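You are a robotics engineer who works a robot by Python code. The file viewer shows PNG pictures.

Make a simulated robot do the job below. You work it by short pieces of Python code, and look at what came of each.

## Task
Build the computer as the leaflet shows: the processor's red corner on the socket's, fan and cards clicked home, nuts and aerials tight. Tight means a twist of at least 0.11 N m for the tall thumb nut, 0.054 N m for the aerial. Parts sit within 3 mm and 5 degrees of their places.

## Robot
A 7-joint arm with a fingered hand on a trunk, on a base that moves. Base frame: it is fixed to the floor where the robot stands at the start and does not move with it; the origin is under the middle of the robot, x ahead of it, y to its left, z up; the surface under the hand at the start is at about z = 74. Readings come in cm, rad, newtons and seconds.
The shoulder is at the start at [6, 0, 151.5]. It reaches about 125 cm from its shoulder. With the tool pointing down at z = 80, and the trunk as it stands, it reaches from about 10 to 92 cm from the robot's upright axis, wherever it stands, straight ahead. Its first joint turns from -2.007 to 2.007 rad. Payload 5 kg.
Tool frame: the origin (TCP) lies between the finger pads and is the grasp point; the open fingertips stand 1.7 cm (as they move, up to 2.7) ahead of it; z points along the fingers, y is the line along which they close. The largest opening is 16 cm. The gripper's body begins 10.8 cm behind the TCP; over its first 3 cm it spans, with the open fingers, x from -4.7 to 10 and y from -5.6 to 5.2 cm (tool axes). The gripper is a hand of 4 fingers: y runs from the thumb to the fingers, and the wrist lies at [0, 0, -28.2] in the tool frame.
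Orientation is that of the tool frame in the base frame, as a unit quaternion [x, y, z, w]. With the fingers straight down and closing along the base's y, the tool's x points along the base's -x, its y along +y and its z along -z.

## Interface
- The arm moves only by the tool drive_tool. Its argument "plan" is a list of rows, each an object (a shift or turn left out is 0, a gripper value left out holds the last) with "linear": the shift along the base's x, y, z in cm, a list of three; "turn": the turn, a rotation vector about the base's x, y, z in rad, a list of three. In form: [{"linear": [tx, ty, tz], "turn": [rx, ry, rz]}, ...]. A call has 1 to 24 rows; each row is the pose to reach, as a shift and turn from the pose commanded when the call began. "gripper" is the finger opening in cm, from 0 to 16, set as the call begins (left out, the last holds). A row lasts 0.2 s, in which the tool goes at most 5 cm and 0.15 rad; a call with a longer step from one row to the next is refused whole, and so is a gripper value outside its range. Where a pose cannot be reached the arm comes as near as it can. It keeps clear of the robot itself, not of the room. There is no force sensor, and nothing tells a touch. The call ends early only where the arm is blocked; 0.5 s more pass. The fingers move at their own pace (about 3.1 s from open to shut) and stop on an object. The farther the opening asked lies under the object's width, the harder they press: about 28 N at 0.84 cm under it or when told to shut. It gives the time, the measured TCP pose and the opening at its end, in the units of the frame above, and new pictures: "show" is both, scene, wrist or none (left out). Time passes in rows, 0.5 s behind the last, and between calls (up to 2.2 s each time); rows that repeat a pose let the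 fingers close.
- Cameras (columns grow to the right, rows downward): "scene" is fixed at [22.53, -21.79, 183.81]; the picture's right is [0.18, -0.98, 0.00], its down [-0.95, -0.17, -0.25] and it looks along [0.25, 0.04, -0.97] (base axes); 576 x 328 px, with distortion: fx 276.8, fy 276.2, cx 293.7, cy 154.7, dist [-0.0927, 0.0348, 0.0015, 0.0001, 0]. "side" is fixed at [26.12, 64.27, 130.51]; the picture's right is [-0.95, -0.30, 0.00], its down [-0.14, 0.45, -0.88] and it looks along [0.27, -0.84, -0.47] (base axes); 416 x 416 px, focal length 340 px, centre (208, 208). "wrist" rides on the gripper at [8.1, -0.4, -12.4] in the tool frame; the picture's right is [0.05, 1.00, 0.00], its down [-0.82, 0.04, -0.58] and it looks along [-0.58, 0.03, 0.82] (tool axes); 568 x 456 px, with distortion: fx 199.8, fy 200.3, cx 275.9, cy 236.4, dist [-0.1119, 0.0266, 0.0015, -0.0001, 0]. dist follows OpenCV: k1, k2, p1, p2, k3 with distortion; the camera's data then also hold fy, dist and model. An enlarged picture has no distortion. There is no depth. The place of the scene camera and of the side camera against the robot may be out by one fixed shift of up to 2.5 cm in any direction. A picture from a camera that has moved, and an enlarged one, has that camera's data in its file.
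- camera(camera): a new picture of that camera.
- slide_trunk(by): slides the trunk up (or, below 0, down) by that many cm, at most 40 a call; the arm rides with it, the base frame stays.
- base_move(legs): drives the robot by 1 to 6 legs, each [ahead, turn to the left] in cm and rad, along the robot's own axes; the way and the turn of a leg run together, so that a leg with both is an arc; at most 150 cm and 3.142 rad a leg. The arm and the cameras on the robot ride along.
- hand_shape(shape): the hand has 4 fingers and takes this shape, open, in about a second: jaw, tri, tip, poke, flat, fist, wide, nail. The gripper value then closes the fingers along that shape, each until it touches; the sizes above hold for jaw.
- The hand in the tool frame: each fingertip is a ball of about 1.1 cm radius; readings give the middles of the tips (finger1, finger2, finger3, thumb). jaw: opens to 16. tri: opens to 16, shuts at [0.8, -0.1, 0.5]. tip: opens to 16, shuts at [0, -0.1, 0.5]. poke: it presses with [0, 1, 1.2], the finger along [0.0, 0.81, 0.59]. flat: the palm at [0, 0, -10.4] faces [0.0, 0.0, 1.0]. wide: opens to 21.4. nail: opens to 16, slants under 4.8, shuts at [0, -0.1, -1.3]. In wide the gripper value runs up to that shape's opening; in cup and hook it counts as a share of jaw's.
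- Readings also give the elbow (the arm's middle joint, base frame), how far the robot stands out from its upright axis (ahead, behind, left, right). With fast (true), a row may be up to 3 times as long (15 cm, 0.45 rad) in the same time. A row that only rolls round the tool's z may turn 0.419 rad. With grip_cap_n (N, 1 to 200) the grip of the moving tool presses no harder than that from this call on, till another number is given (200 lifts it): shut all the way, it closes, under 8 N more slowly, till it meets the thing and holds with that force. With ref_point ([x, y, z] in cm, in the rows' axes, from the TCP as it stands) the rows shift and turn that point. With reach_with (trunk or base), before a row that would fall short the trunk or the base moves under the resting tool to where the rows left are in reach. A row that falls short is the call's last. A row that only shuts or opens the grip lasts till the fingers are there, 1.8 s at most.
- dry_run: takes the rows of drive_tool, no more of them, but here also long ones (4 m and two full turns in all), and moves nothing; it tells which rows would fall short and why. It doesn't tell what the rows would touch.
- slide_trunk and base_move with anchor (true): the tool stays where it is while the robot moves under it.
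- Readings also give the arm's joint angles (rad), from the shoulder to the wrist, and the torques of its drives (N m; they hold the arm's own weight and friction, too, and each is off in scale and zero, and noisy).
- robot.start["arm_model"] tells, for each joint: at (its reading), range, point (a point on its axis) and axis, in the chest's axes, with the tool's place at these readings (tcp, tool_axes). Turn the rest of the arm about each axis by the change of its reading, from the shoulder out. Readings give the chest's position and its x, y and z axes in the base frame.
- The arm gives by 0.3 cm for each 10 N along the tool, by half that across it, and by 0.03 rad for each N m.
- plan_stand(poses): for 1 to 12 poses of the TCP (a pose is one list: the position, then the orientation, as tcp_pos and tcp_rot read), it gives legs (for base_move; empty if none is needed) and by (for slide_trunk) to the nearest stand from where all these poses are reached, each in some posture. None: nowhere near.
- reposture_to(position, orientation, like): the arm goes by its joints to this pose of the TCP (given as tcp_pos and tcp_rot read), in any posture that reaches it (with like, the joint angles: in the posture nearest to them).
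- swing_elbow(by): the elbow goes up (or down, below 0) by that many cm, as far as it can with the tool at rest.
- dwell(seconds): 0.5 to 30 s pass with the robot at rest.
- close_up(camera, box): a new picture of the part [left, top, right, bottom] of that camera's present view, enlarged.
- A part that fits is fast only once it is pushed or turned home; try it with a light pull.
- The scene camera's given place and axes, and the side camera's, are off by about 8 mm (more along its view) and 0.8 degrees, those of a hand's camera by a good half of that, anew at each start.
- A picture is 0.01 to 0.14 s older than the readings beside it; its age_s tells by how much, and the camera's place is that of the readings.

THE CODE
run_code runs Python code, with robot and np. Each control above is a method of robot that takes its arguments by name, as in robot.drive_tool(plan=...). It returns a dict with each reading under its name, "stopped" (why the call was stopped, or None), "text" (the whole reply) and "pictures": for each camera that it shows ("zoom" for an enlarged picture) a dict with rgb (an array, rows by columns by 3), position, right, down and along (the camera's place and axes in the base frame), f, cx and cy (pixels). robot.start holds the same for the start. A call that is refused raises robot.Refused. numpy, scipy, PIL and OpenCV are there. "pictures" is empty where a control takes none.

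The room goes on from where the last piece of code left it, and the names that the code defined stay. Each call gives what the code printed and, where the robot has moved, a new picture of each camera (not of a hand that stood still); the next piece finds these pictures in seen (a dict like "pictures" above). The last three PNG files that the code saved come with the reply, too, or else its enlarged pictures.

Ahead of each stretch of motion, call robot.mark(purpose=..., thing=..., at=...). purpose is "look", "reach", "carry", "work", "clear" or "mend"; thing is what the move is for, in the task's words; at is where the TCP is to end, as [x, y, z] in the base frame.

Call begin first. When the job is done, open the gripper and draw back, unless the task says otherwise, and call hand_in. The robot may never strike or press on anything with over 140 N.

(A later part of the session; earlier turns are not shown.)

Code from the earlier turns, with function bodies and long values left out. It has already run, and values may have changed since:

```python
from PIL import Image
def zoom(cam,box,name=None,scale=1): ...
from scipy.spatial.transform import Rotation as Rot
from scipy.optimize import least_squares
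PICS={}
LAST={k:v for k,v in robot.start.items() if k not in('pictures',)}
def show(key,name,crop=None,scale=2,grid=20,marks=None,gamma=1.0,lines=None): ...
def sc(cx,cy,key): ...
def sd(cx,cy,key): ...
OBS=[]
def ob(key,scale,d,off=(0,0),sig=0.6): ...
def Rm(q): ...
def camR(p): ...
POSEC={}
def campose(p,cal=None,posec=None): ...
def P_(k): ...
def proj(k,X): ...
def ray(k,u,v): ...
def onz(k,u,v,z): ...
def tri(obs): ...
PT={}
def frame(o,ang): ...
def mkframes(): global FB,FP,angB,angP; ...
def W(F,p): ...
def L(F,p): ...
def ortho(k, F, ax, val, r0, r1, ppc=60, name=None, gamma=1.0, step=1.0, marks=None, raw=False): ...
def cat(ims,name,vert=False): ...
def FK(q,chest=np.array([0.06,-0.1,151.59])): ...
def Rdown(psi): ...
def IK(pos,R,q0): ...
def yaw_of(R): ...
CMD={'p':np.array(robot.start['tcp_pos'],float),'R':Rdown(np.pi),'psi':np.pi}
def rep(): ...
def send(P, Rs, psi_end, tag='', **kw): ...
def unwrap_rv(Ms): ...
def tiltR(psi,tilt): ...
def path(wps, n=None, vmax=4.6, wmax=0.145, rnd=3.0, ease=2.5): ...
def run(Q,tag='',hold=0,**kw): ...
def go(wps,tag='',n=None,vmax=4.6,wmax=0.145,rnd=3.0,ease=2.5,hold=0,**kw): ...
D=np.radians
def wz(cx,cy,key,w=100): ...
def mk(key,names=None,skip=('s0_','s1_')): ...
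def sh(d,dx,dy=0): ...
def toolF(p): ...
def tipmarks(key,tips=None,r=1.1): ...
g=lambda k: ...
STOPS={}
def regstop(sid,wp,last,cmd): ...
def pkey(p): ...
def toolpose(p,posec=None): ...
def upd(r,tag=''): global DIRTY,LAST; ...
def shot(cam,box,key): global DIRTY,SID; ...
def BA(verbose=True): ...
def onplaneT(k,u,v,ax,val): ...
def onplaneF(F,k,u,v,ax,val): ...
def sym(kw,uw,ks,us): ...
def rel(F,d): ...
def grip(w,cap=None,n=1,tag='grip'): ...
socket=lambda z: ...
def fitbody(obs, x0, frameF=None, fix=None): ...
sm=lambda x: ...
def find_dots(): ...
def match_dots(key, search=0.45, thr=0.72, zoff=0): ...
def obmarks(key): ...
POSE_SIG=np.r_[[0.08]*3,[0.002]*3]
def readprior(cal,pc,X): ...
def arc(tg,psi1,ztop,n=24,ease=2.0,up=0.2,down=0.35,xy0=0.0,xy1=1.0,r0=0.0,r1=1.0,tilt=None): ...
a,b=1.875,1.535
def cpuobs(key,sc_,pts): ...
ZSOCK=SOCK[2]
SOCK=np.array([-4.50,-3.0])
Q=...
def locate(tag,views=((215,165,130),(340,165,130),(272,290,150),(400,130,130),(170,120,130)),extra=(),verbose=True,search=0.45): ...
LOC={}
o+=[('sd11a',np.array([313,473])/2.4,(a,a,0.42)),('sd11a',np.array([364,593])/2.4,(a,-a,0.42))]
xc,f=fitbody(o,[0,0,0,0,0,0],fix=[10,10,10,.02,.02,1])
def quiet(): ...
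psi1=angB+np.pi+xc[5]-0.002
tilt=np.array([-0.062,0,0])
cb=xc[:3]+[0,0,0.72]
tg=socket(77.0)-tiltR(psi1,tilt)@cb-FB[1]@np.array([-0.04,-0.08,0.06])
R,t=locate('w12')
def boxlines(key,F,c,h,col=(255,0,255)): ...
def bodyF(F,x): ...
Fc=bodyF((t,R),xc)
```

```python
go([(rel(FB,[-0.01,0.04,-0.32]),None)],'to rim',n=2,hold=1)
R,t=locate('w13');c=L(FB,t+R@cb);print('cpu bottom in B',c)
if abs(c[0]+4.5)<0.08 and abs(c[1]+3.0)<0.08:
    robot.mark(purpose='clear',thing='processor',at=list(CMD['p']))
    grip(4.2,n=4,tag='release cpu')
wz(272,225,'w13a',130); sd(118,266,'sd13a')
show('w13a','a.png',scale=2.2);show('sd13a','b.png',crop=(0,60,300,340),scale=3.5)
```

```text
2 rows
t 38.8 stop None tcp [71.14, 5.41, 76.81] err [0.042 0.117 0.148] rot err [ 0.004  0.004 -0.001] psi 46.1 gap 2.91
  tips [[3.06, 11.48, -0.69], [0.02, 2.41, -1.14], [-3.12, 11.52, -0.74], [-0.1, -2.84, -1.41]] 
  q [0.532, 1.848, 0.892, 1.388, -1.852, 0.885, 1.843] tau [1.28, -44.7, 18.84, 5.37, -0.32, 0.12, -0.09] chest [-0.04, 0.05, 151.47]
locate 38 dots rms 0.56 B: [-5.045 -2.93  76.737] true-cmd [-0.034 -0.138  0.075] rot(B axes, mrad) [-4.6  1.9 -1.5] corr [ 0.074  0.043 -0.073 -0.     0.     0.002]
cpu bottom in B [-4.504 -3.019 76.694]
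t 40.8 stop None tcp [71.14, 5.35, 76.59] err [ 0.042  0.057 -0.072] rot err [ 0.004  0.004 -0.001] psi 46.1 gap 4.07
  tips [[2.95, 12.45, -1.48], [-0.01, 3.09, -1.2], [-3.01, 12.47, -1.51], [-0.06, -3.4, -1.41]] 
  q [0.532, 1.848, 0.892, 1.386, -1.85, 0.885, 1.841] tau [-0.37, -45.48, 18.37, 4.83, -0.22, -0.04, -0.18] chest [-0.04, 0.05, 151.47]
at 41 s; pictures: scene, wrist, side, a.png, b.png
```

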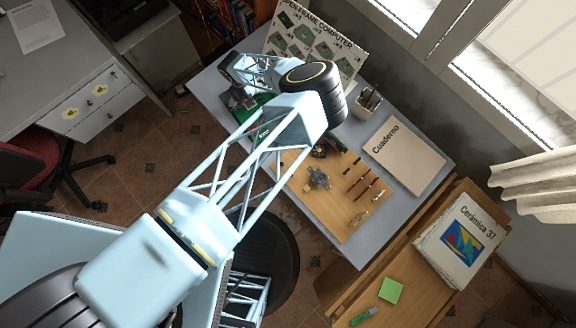

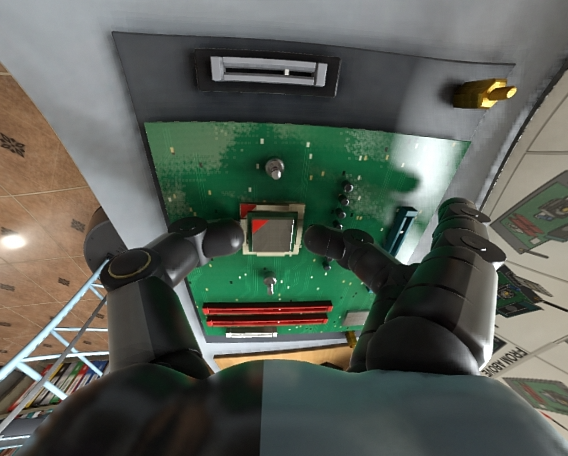

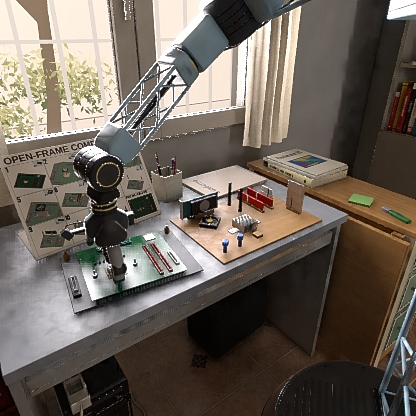

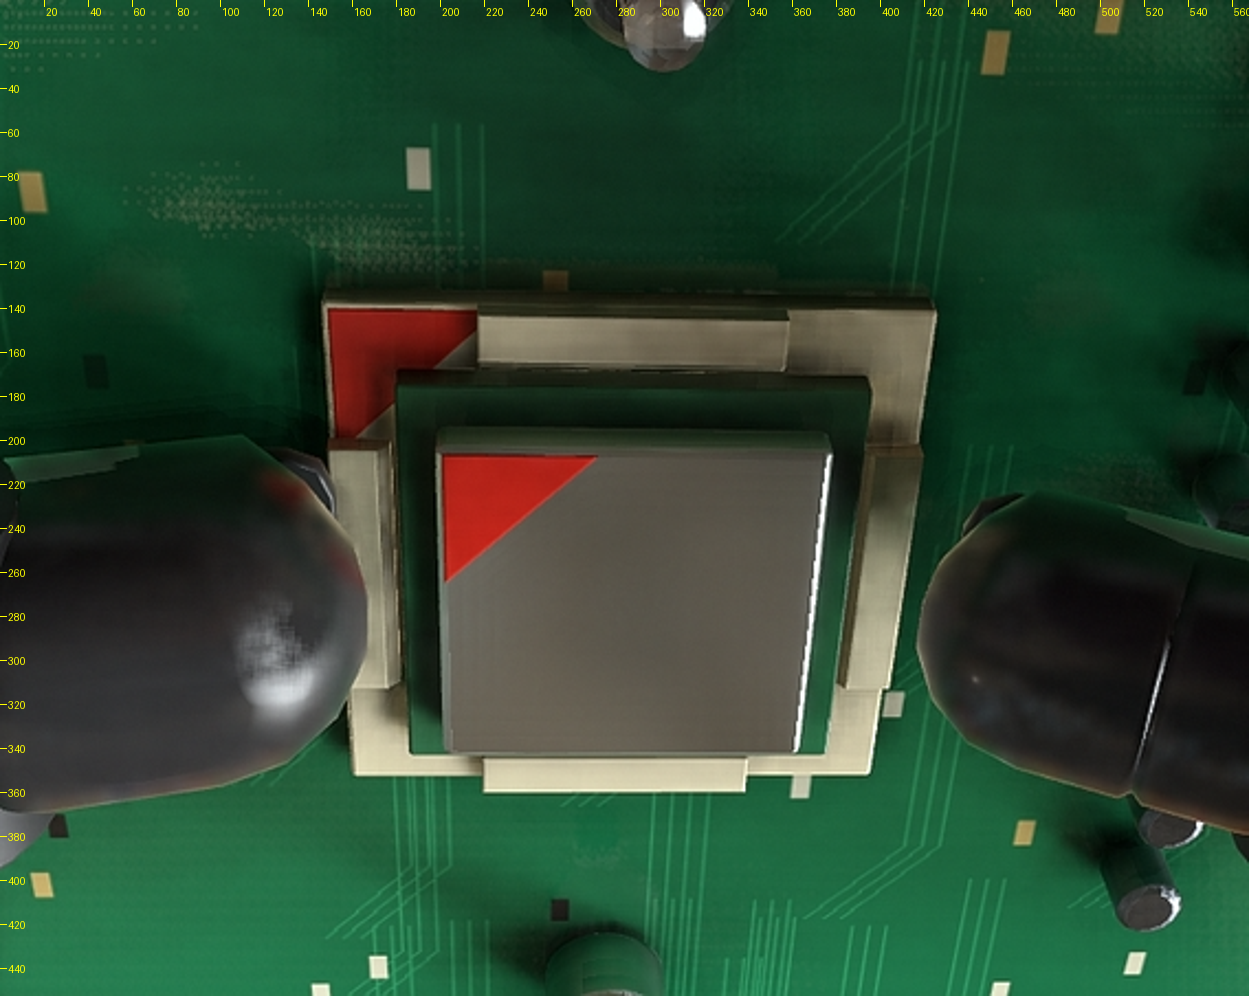

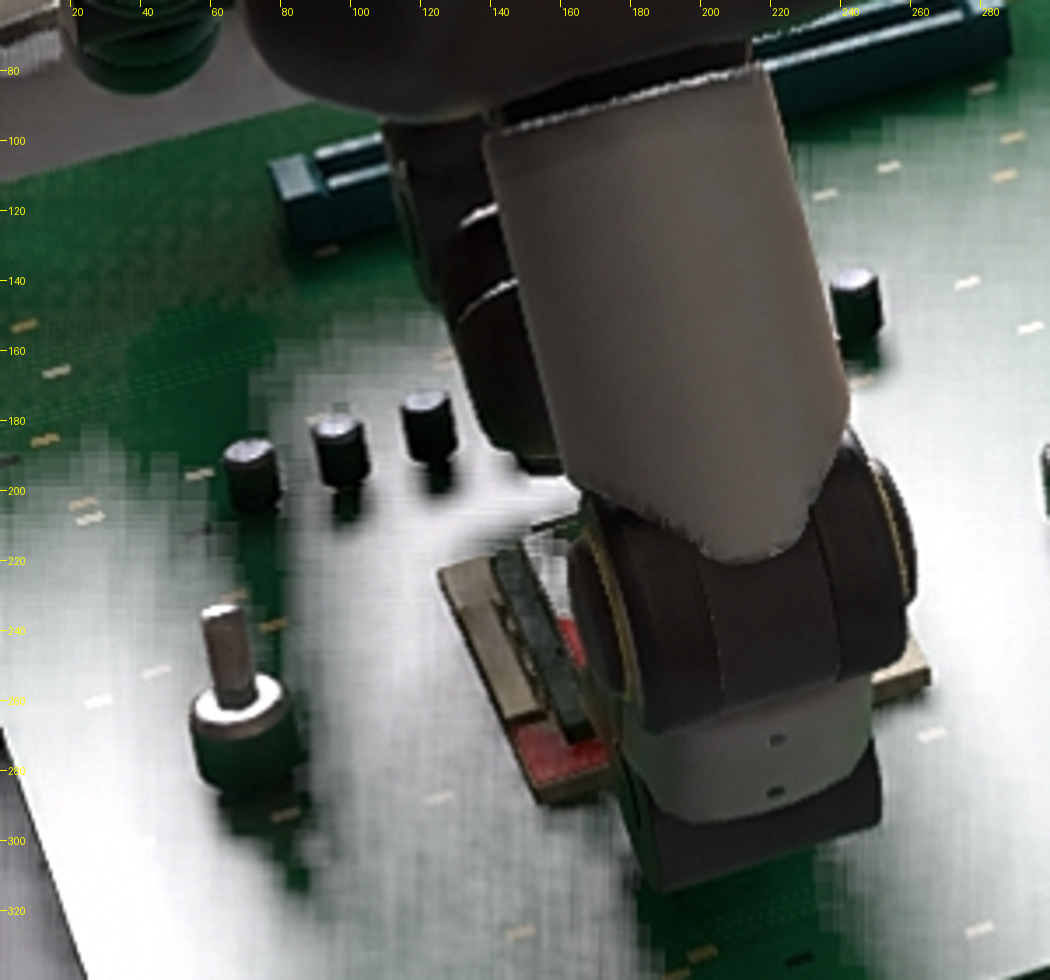

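```python
tg=W(FB,[6,-4.5,85.5])
robot.mark(purpose='clear',thing='processor',at=list(tg))
go([(CMD['p']+[0,0,5],None,np.zeros(3)),(tg,angP+np.pi)],'clear cpu',vmax=3.5)
sd(115,268,'sd14a')
Fc=(W(FB,[-4.5,-3.0,ZSOCK]),FB[1])
show('sd14a','a.png',crop=(100,120,320,300),scale=5,lines=boxlines('sd14a',Fc,[0,0,0.15],[a,a,0.15])+boxlines('sd14a',Fc,[0,0,0.51],[b,b,0.21]))
cat([ortho('w7a',FP,2,75.2,(-2,4),(-7,0),100),ortho('w1c',FP,2,77.4,(-8,1),(-8,1),90)],'b.png')
cat([ortho('sc0d',FP,2,75.2,(-11,4),(-12,1),60),ortho('sd0e',FP,1,-6.6,(-11,4),(74,79),60)],'c.png')
for n in('holeL','holeR','earL1','earL2','earR1','earR2','blk1','blk2','nut1','nut2','aer1','aer2','fan1','fan2','fan3','fan4','hub'): print(n,L(FP,PT[n]))
```

```text
7 rows
t 42.7 stop None tcp [62.28, -1.67, 85.13] err [ 0.024 -0.182 -0.37 ] rot err [ 0.004 -0.003 -0.   ] psi 53.2 gap 4.08
  tips [[2.95, 12.45, -1.48], [-0.01, 3.09, -1.2], [-3.01, 12.47, -1.51], [-0.06, -3.4, -1.41]] 
  q [0.768, 1.681, 0.85, 1.761, -1.876, 0.894, 1.785] tau [-1.21, -42.34, 19.7, 5.13, 0.04, 0.12, -0.11] chest [0.01, -0.02, 151.49]
holeL [-8.922 -3.558 75.257]
holeR [ 1.513 -3.52  75.228]
earL1 [-9.781 -2.501 75.168]
earL2 [-9.747 -4.645 75.196]
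earR1 [ 2.402 -2.444 75.203]
earR2 [ 2.374 -4.601 75.19 ]
blk1 [-5.145 -8.811 75.791]
blk2 [-2.79  -8.796 75.762]
nut1 [-17.45  -10.951  78.667]
nut2 [-11.978 -10.963  78.677]
aer1 [ 1.962 11.407 83.878]
aer2 [ 1.959  5.453 83.879]
fan1 [-15.709   4.83   76.28 ]
fan2 [-11.308   8.451  76.293]
fan3 [-7.679  4.059 76.33 ]
fan4 [-12.095   0.379  76.363]
hub [-11.688   4.451  76.234]
at 43 s; pictures: scene, wrist, side, a.png, b.png, c.png
```

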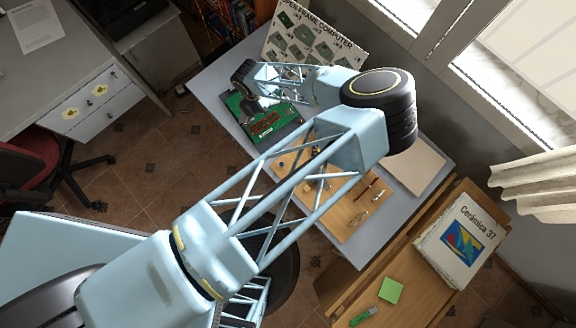

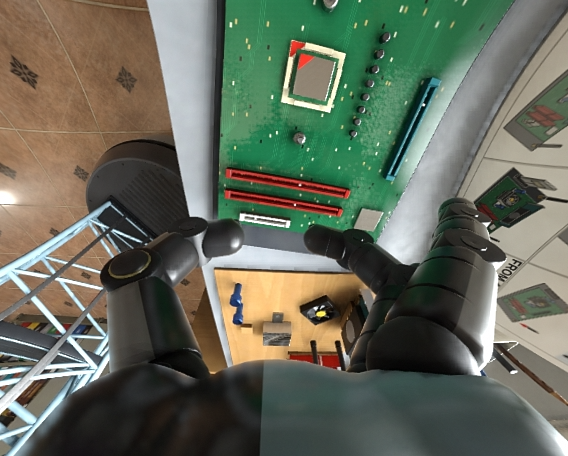

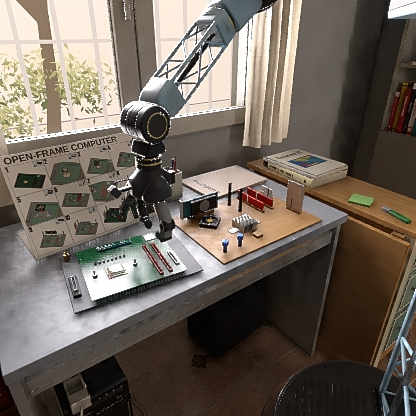

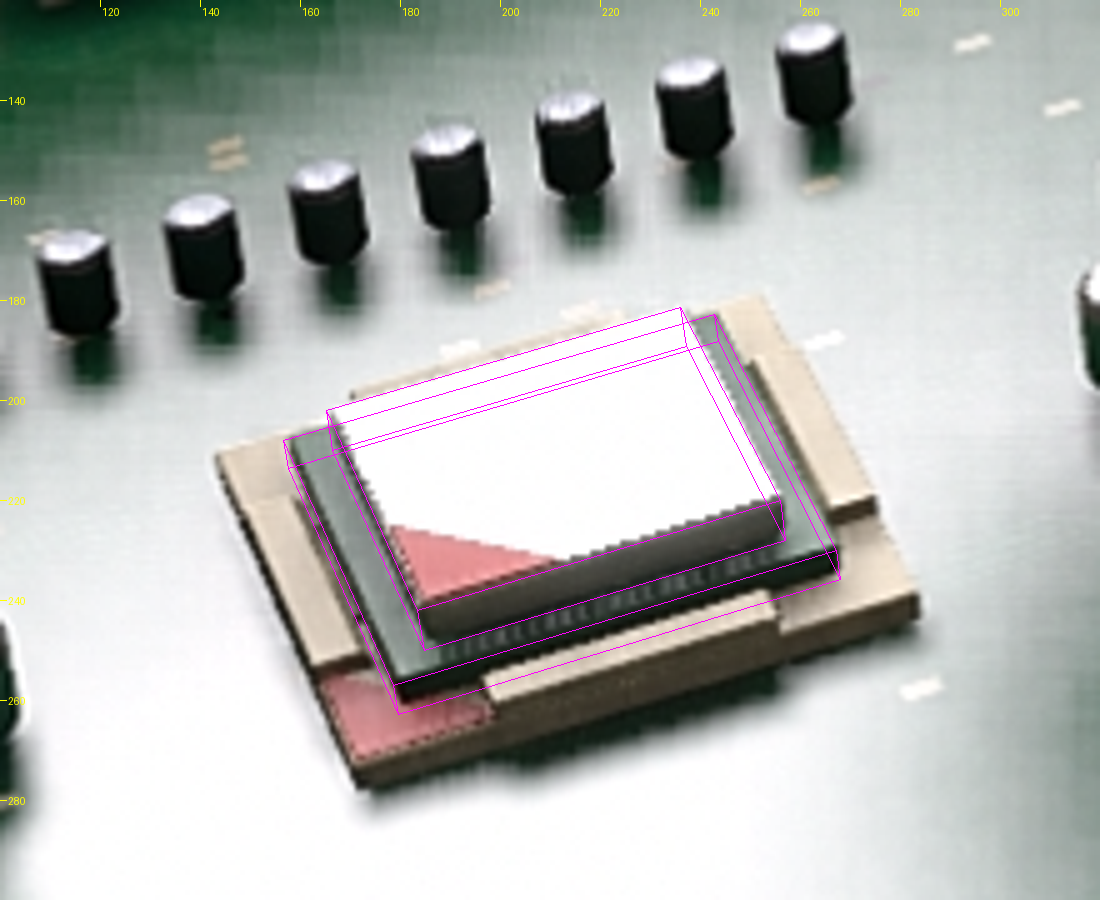

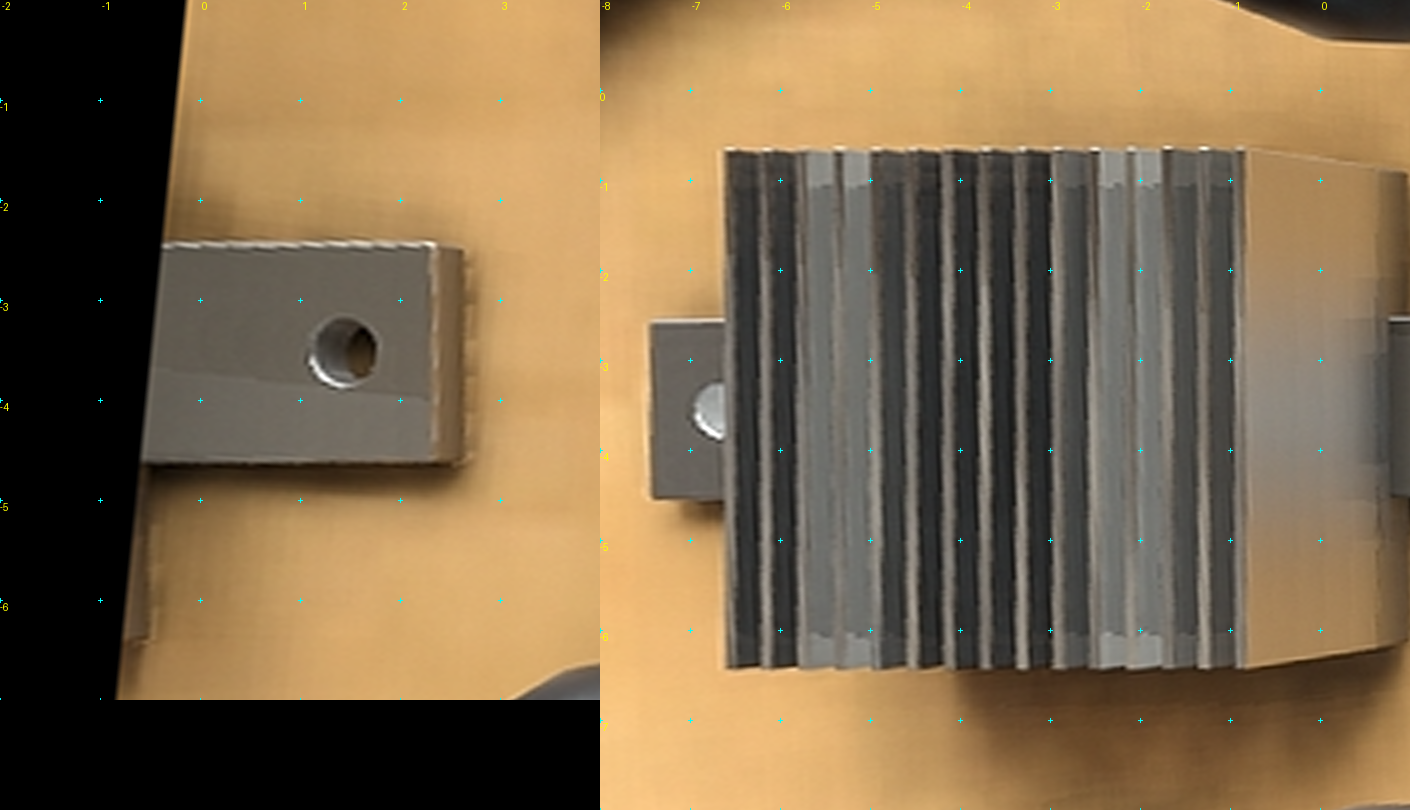

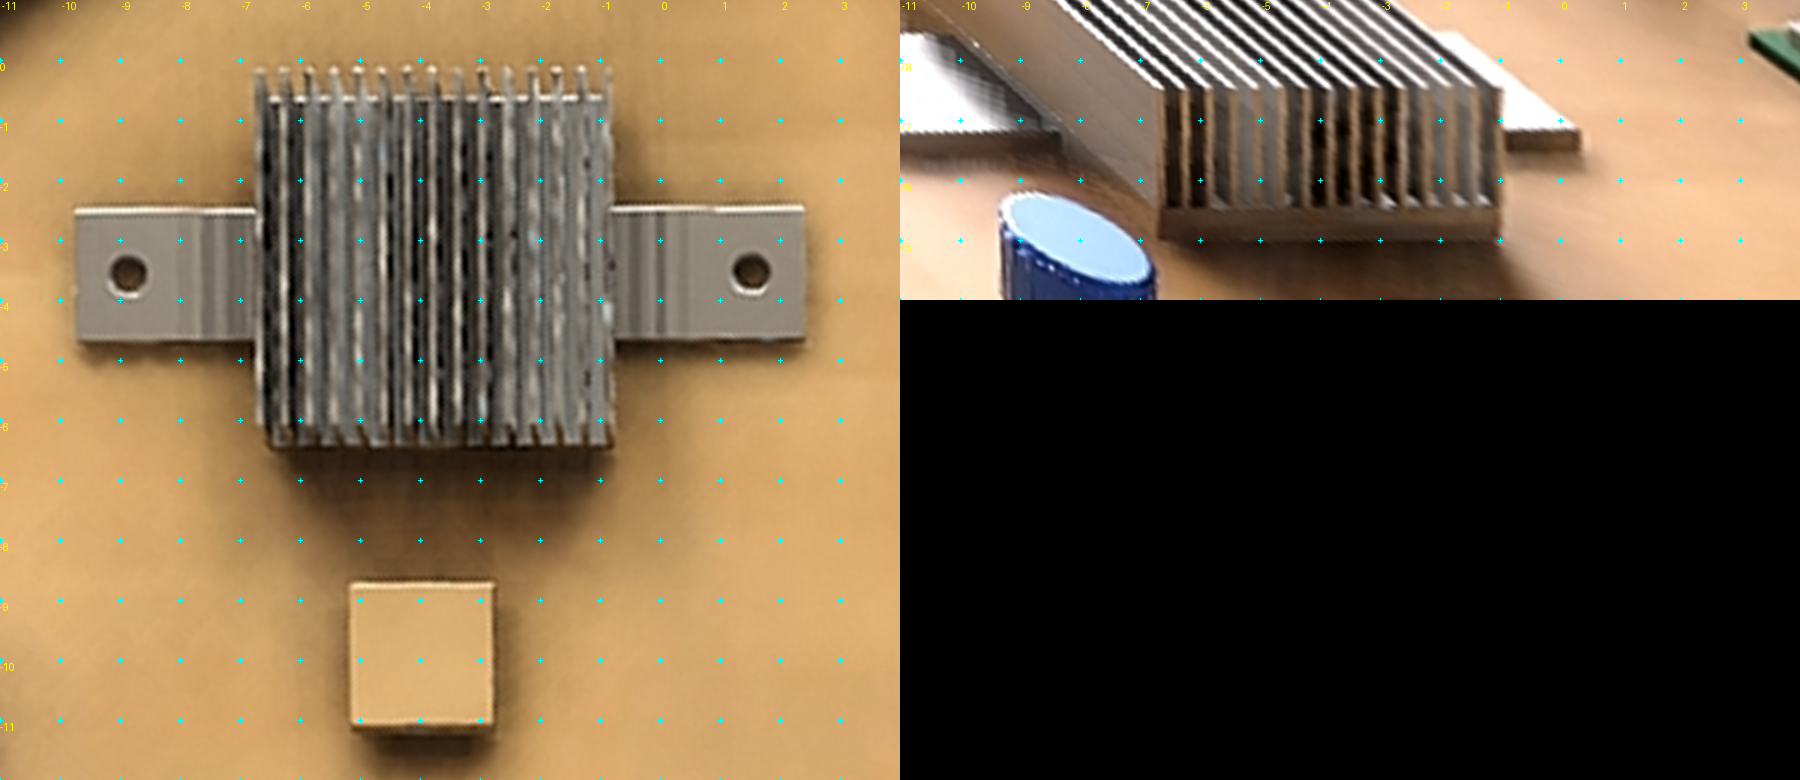

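```python
robot.mark(purpose='reach',thing='heatsink',at=list(W(FP,[-3.72,-3.54,77.4])))
upd(robot.hand_shape(shape='jaw'),'jaw')
psi=angP+np.pi+0.003
Q=arc(W(FP,[-3.72,-3.54,81.0]),psi,86.5,n=15,ease=3,up=0.3,down=0.3,xy1=0.92)
run(Q,'above heatsink',gripper=6.6,grip_cap_n=15)
wz(275,200,'w15a',240);sd(243,200,'sd15a')
show('w15a','a.png',scale=2.2,marks=mk('w15a'),lines=tipmarks('w15a'));show('sd15a','b.png',scale=2.4,lines=tipmarks('sd15a'))
```

```text
arc max step 4.09 cm 0.000 rad
t 49.2 stop None tcp [44.38, -28.88, 80.98] err [ 0.184  0.069 -0.02 ] rot err [ 0.003 -0.001 -0.006] psi 53.4 gap 6.53
  tips [[3.05, 4.27, 0.47], [0.0, 4.33, 0.57], [-2.94, 4.32, 0.62], [0.02, -4.53, 0.38]] 
  q [1.234, 1.583, 0.564, 1.869, -2.023, 0.635, 1.515] tau [-0.36, -41.4, 15.2, 5.67, -0.15, 0.26, 0.08] chest [-0.01, -0.02, 151.47]
at 49 s; pictures: scene, wrist, side, a.png, b.png
```

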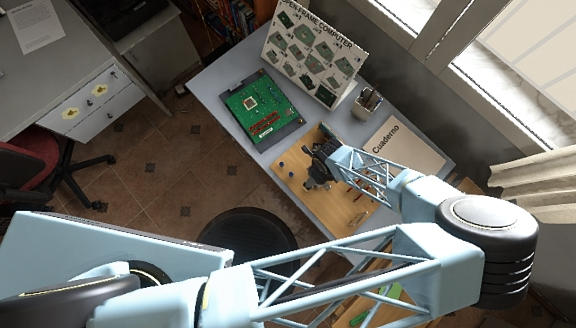

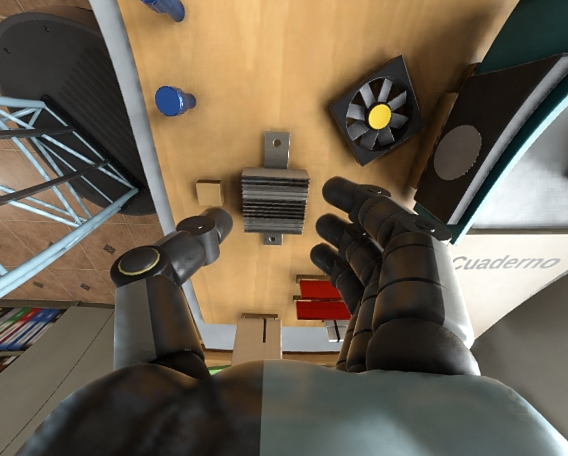

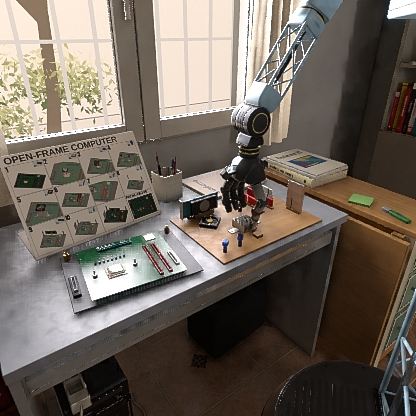

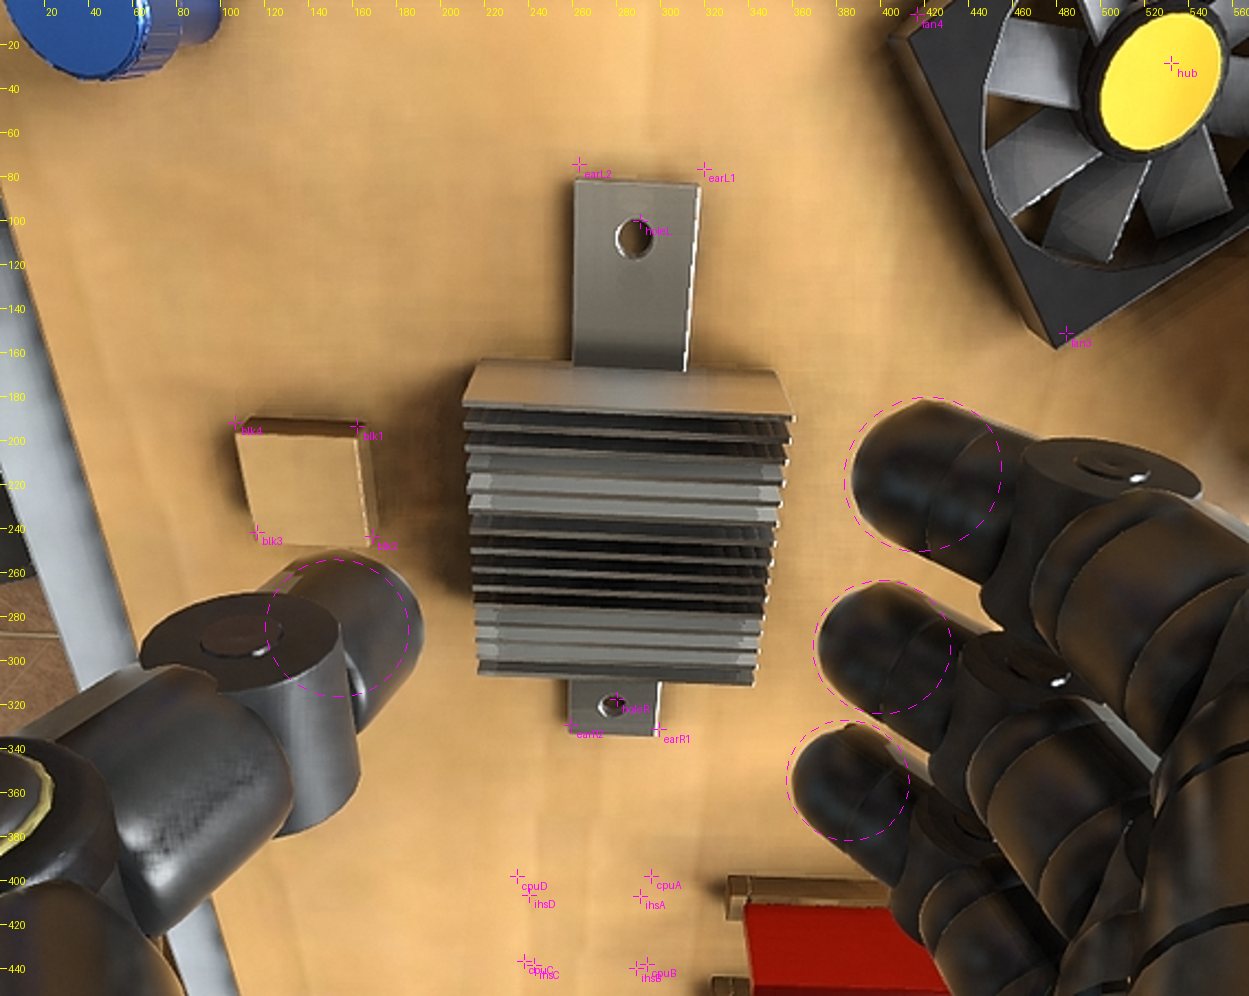

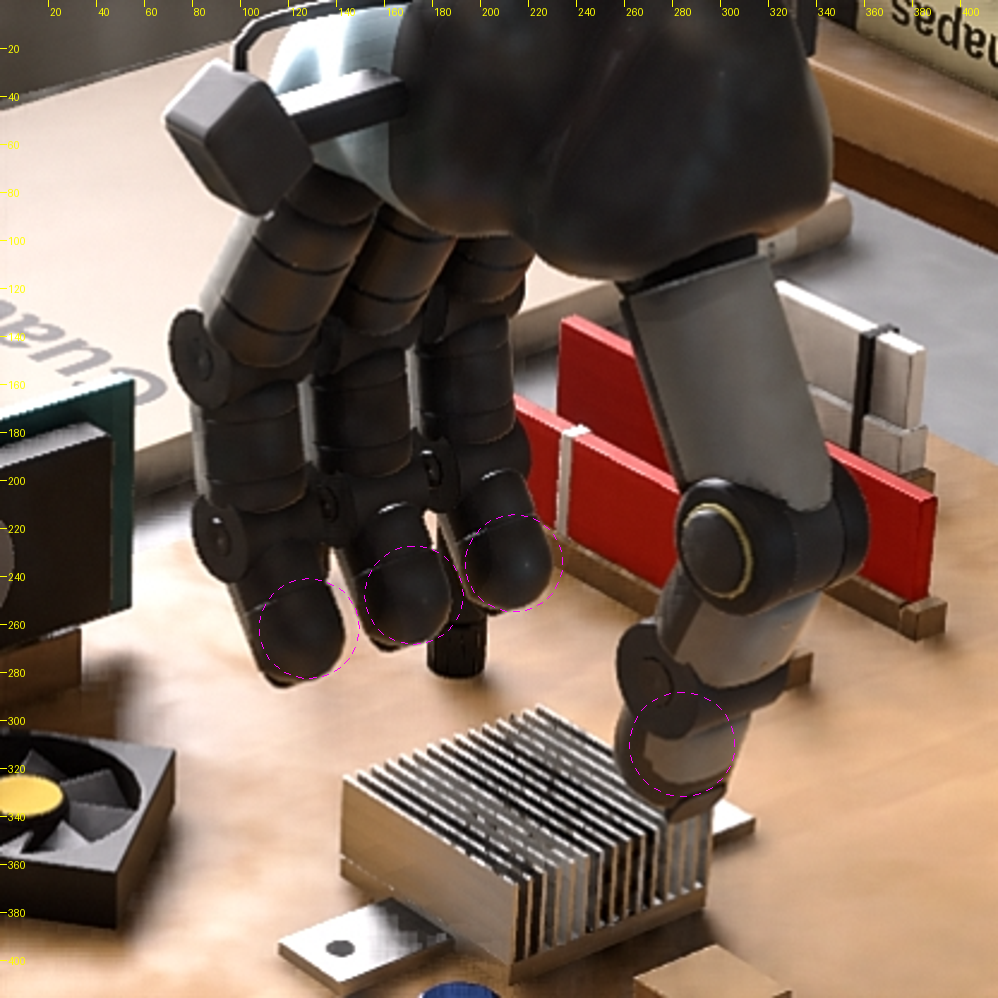

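```python
def mloc(key,scale,d,sig=1.0):
    ob(key,scale,d,sig=sig);p=PICS[key];sid=p['stop'];S=STOPS[sid]
    O=[o for o in OBS if PICS[o[0]]['stop']==sid and PICS[o[0]]['cam']=='wrist' and o[1] in PT]
    def res(c):
        r=[c/(POSE_SIG*1.5),(S['t']+c[:3]-S['read'])/0.12]
        for o in O:
            q=PICS[o[0]];R,t=campose(q,None,{sid:c});y=(PT[o[1]]-t)@R
            r.append((np.array([q['cx']+q['f']*y[0]/y[2],q['cy']+q['f']*y[1]/y[2]])-o[2:4])/o[4])
        return np.concatenate(r)
    s=least_squares(res,np.zeros(6),loss='soft_l1',x_scale=POSE_SIG);POSEC[sid]=s.x
    R,t=toolpose(p);print('mloc res',np.round(s.fun[9:],1),'corr',s.x,'\n P:',L(FP,t),'true-cmd',(t-CMD['p'])@FP[1],'rot',np.round(1000*Rot.from_matrix(R@CMD['R'].T).as_rotvec()@FP[1],1))
    return R,t
R,t=mloc('w15a',2.2,dict(holeL=(635,238),holeR=(613,706),earL2=(575,181),earL1=(701,185),earR1=(659,736),earR2=(568,734),blk4=(235,433),blk1=(357,438),blk2=(370,546),blk3=(256,543),fan3=(1057,349),fan4=(910,41),hub=(1160,81)))
print('IP',onplaneT('w15a',241/2.2,636/2.2,0,1.26),'DIP f1',onplaneT('w15a',1112/2.2,466/2.2,0,3.98))
hs=(PT['holeL']+PT['holeR'])/2;print('heatsink in tool',(hs-t)@R)
for uv in[(463,405),(795,418),(477,675),(755,685)]: print(L(FP,onz('w15a',uv[0]/2.2,uv[1]/2.2,77.42)))
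```

```text
mloc res [ 0.4 -0.5  0.3  0.6  0.3 -0.1 -0.9  0.2 -1.6  0.6  0.2 -0.7  0.   0.4 -0.3  0.2  0.1  0.3  0.2 -0.2  0.2 -0.4 -0.5 -2.5  0.3  1.1] corr [0.207 0.162 0.027 0.    0.    0.001] 
 P: [-3.833 -3.563 81.077] true-cmd [-0.113 -0.023  0.077] rot [-1.3  2.  -4.1]
IP [ 1.26  -5.128 -1.859] DIP f1 [ 3.98   6.075 -1.209]
heatsink in tool [-0.14   0.031  5.834]
[-6.477 -6.438 77.42 ]
[-6.546 -0.645 77.42 ]
[-0.787 -6.433 77.42 ]
[-0.835 -0.616 77.42 ]
at 49 s; pictures: none, as the robot has not moved
```

```python
def aimF(F,target,t): return CMD['p']+(W(F,target)-t)
go([(aimF(FP,[-3.69,-3.54+0.17,77.6],t),CMD['psi']+0.003)],'heatsink down',vmax=1.5)
grip(0,15,n=4)
wz(275,215,'w16a',200);sd(243,215,'sd16a')
show('w16a','a.png',scale=2.2,lines=tipmarks('w16a'));show('sd16a','b.png',scale=2.4)
```

```text
4 rows
t 50.5 stop None tcp [44.35, -29.14, 77.6] err [0.086 0.039 0.077] rot err [ 0.001 -0.002  0.001] psi 53.6 gap 6.53
  tips [[3.05, 4.27, 0.47], [0.0, 4.33, 0.57], [-2.94, 4.32, 0.62], [0.02, -4.53, 0.38]] 
  q [1.225, 1.639, 0.55, 1.806, -2.04, 0.621, 1.497] tau [-0.24, -41.11, 15.63, 5.33, -0.04, 0.17, -0.04] chest [0.02, -0.02, 151.3]
t 51.8 stop None tcp [44.34, -29.17, 77.55] err [0.076 0.009 0.027] rot err [ 0.001 -0.002  0.001] psi 53.6 gap 5.37
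  tips [[3.02, 3.61, 0.69], [0.01, 3.65, 0.56], [-2.98, 3.71, 0.53], [-0.07, -3.87, 0.46]] 
  q [1.225, 1.639, 0.55, 1.805, -2.04, 0.621, 1.497] tau [0.23, -40.85, 15.07, 5.55, -0.03, -0.01, 0.02] chest [0.01, -0.02, 151.29]
at 52 s; pictures: scene, wrist, side, a.png, b.png
```

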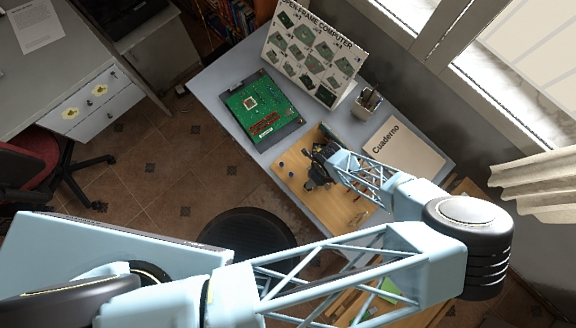

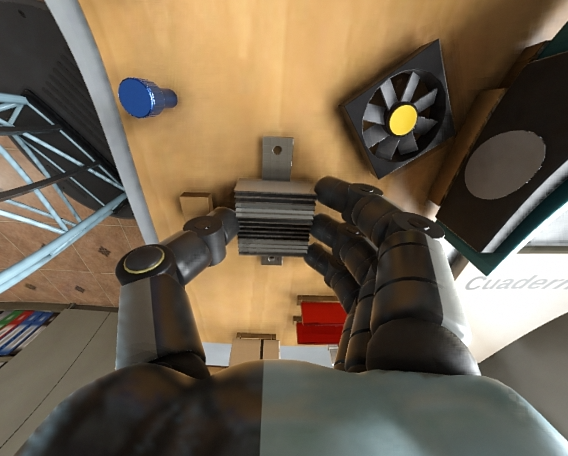

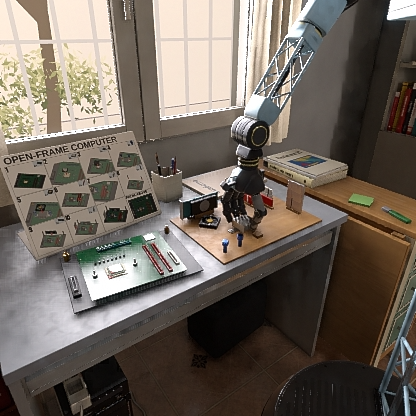

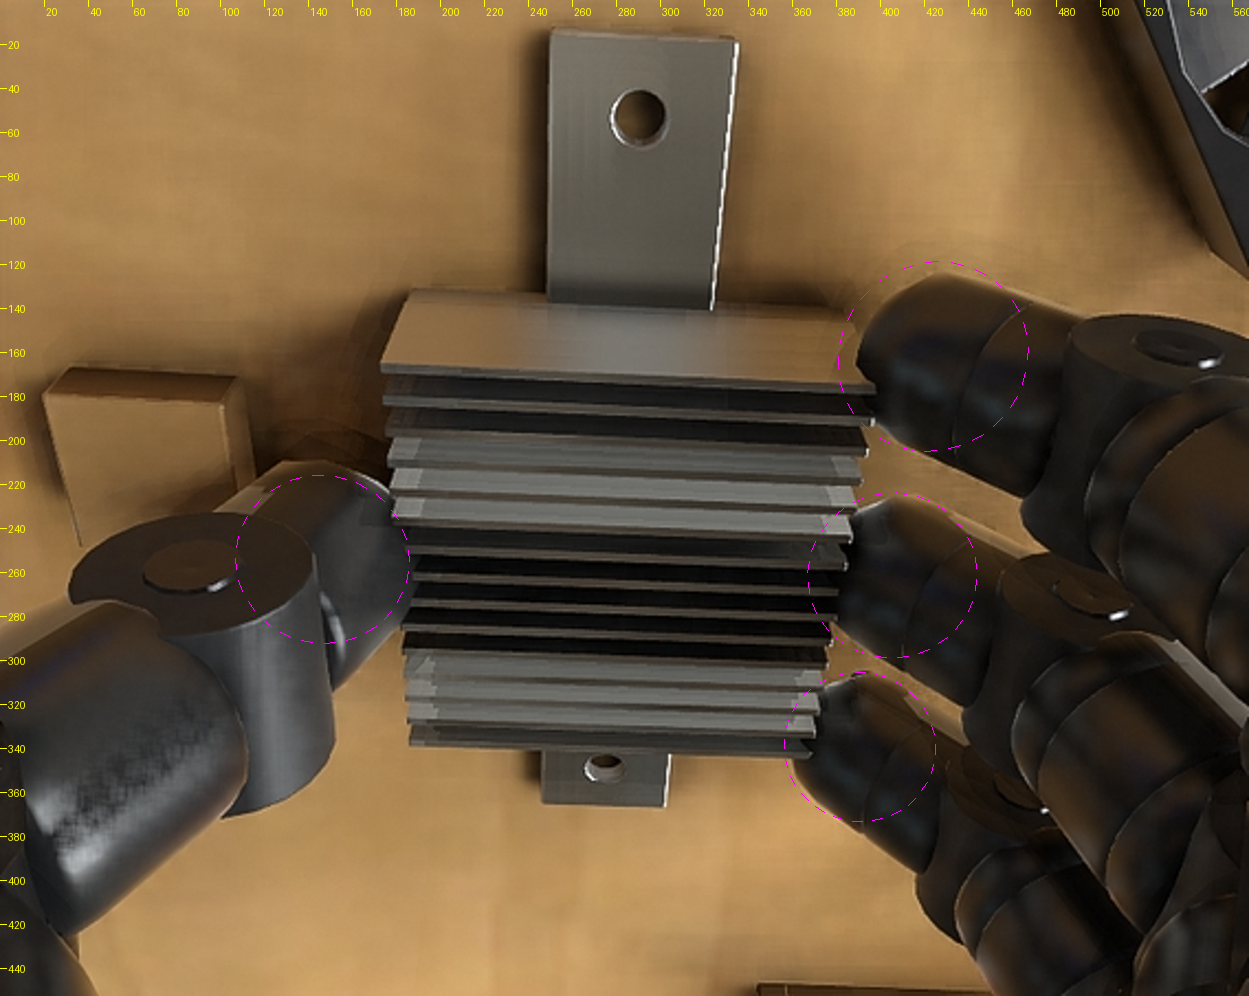

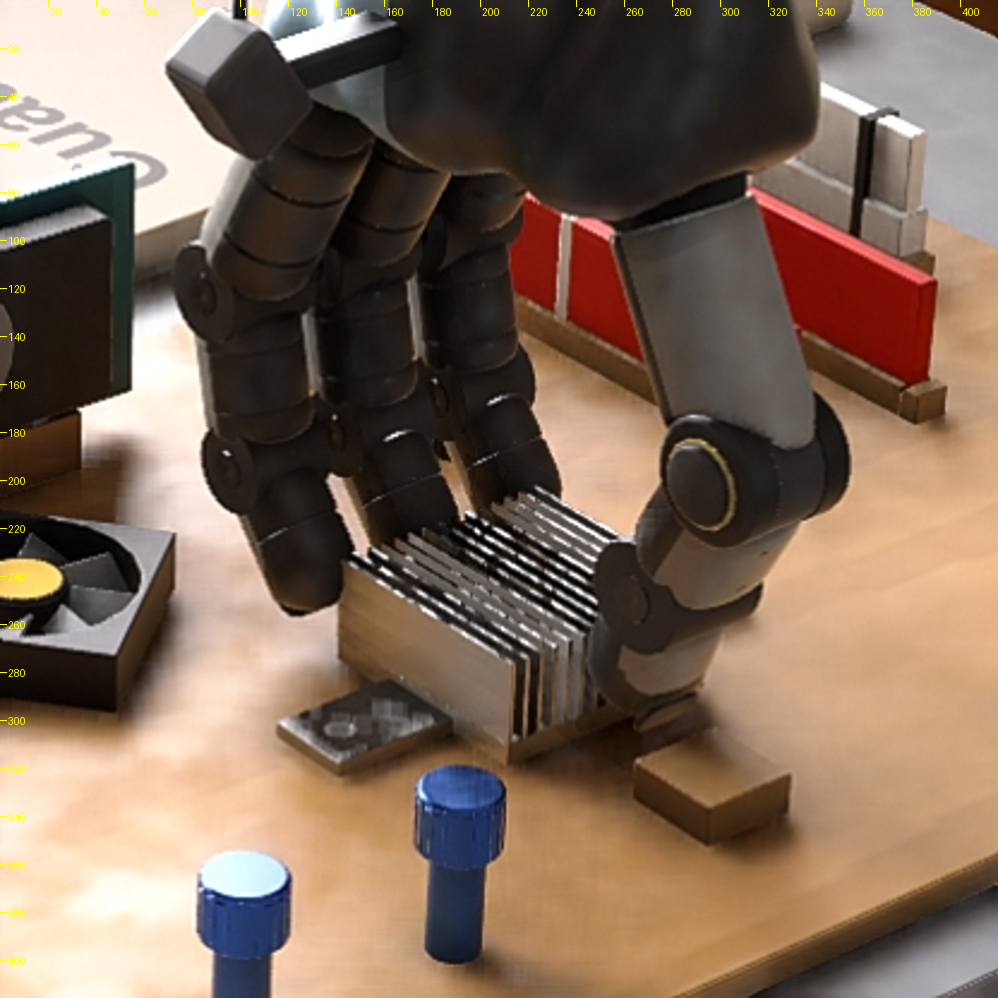

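```python
HSL=dict(hL=(5.215,0,0),hR=(-5.215,0,0),eL2=(6.08,-1.075,0),eL1=(6.08,1.075,0),eR2=(-6.08,-1.075,0),eR1=(-6.08,1.075,0),
 tFL=(2.87,-2.9,-2.22),tBL=(2.87,2.9,-2.22),tFR=(-2.87,-2.9,-2.22),tBR=(-2.87,2.9,-2.22))
def bobs(loc,key,sc_,pts,off=(0,0)): return [(key,np.array(uv)/sc_+off,loc[n]) for n,uv in pts.items()]
xh,f=fitbody(bobs(HSL,'w16a',2.2,dict(hL=(639,118),hR=(604,767),eL2=(550,35),eL1=(739,41),eR2=(541,803),eR1=(668,807),tFL=(381,365),tBL=(877,383),tFR=(409,745),tBR=(811,758))),[0,0,2.4,0,0,0],fix=[10,10,10,.02,.02,1]);print(xh,f)
psi1=angB+np.pi+xh[5]
tg=socket(78.9+0.42+xh[2])-Rdown(psi1)@np.r_[xh[:2],0]
robot.mark(purpose='carry',thing='heatsink',at=list(tg-[0,0,1.9]))
Q=arc(tg,psi1,84.5,n=22,ease=4,up=0.25,down=0.25,xy0=0.06,xy1=0.95,r0=0.2,r1=0.9)
run(Q,'carry heatsink',hold=1)
R,t=locate('w17',views=((205,150,130),(345,140,130),(272,290,150),(400,130,130),(170,120,130)))
wz(275,215,'w17a',200);wz(278,155,'w17b',95);sd(116,262,'sd17a')
show('w17a','a.png',scale=2.2);show('sd17a','b.png',scale=2.4);show('w17b','c.png',scale=2)
```

```text
[-0.049  0.008  2.388  0.011 -0.006 -0.002] [ 0.196 -0.231  0.927  0.676  0.274 -1.086 -1.41   0.753  0.825  0.28  -1.258  0.097 -0.261 -0.283  0.829  1.344  0.169 -0.632 -0.119 -0.851 -0.005  0.001
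 -0.001  0.527 -0.28  -0.002]
arc max step 3.82 cm 0.010 rad
t 56.5 stop None tcp [70.86, 5.0, 81.74] err [ 0.238 -0.108  0.032] rot err [-0.001 -0.003  0.001] psi 46.2 gap 5.31
  tips [[3.02, 3.61, 0.69], [0.03, 3.62, 0.64], [-2.98, 3.71, 0.53], [-0.07, -3.87, 0.46]] 
  q [0.585, 1.787, 0.932, 1.468, -1.768, 0.925, 1.785] tau [-0.42, -45.53, 20.12, 5.2, -0.1, -0.13, -0.14] chest [-0.01, -0.01, 151.49]
locate 36 dots rms 0.33 B: [-4.594 -2.893 81.707] true-cmd [-0.045  0.115 -0.001] rot(B axes, mrad) [ 2.7  2.9 -0.4] corr [ 0.067  0.06  -0.075 -0.    -0.     0.002]
at 57 s; pictures: scene, wrist, side, a.png, b.png, c.png
```

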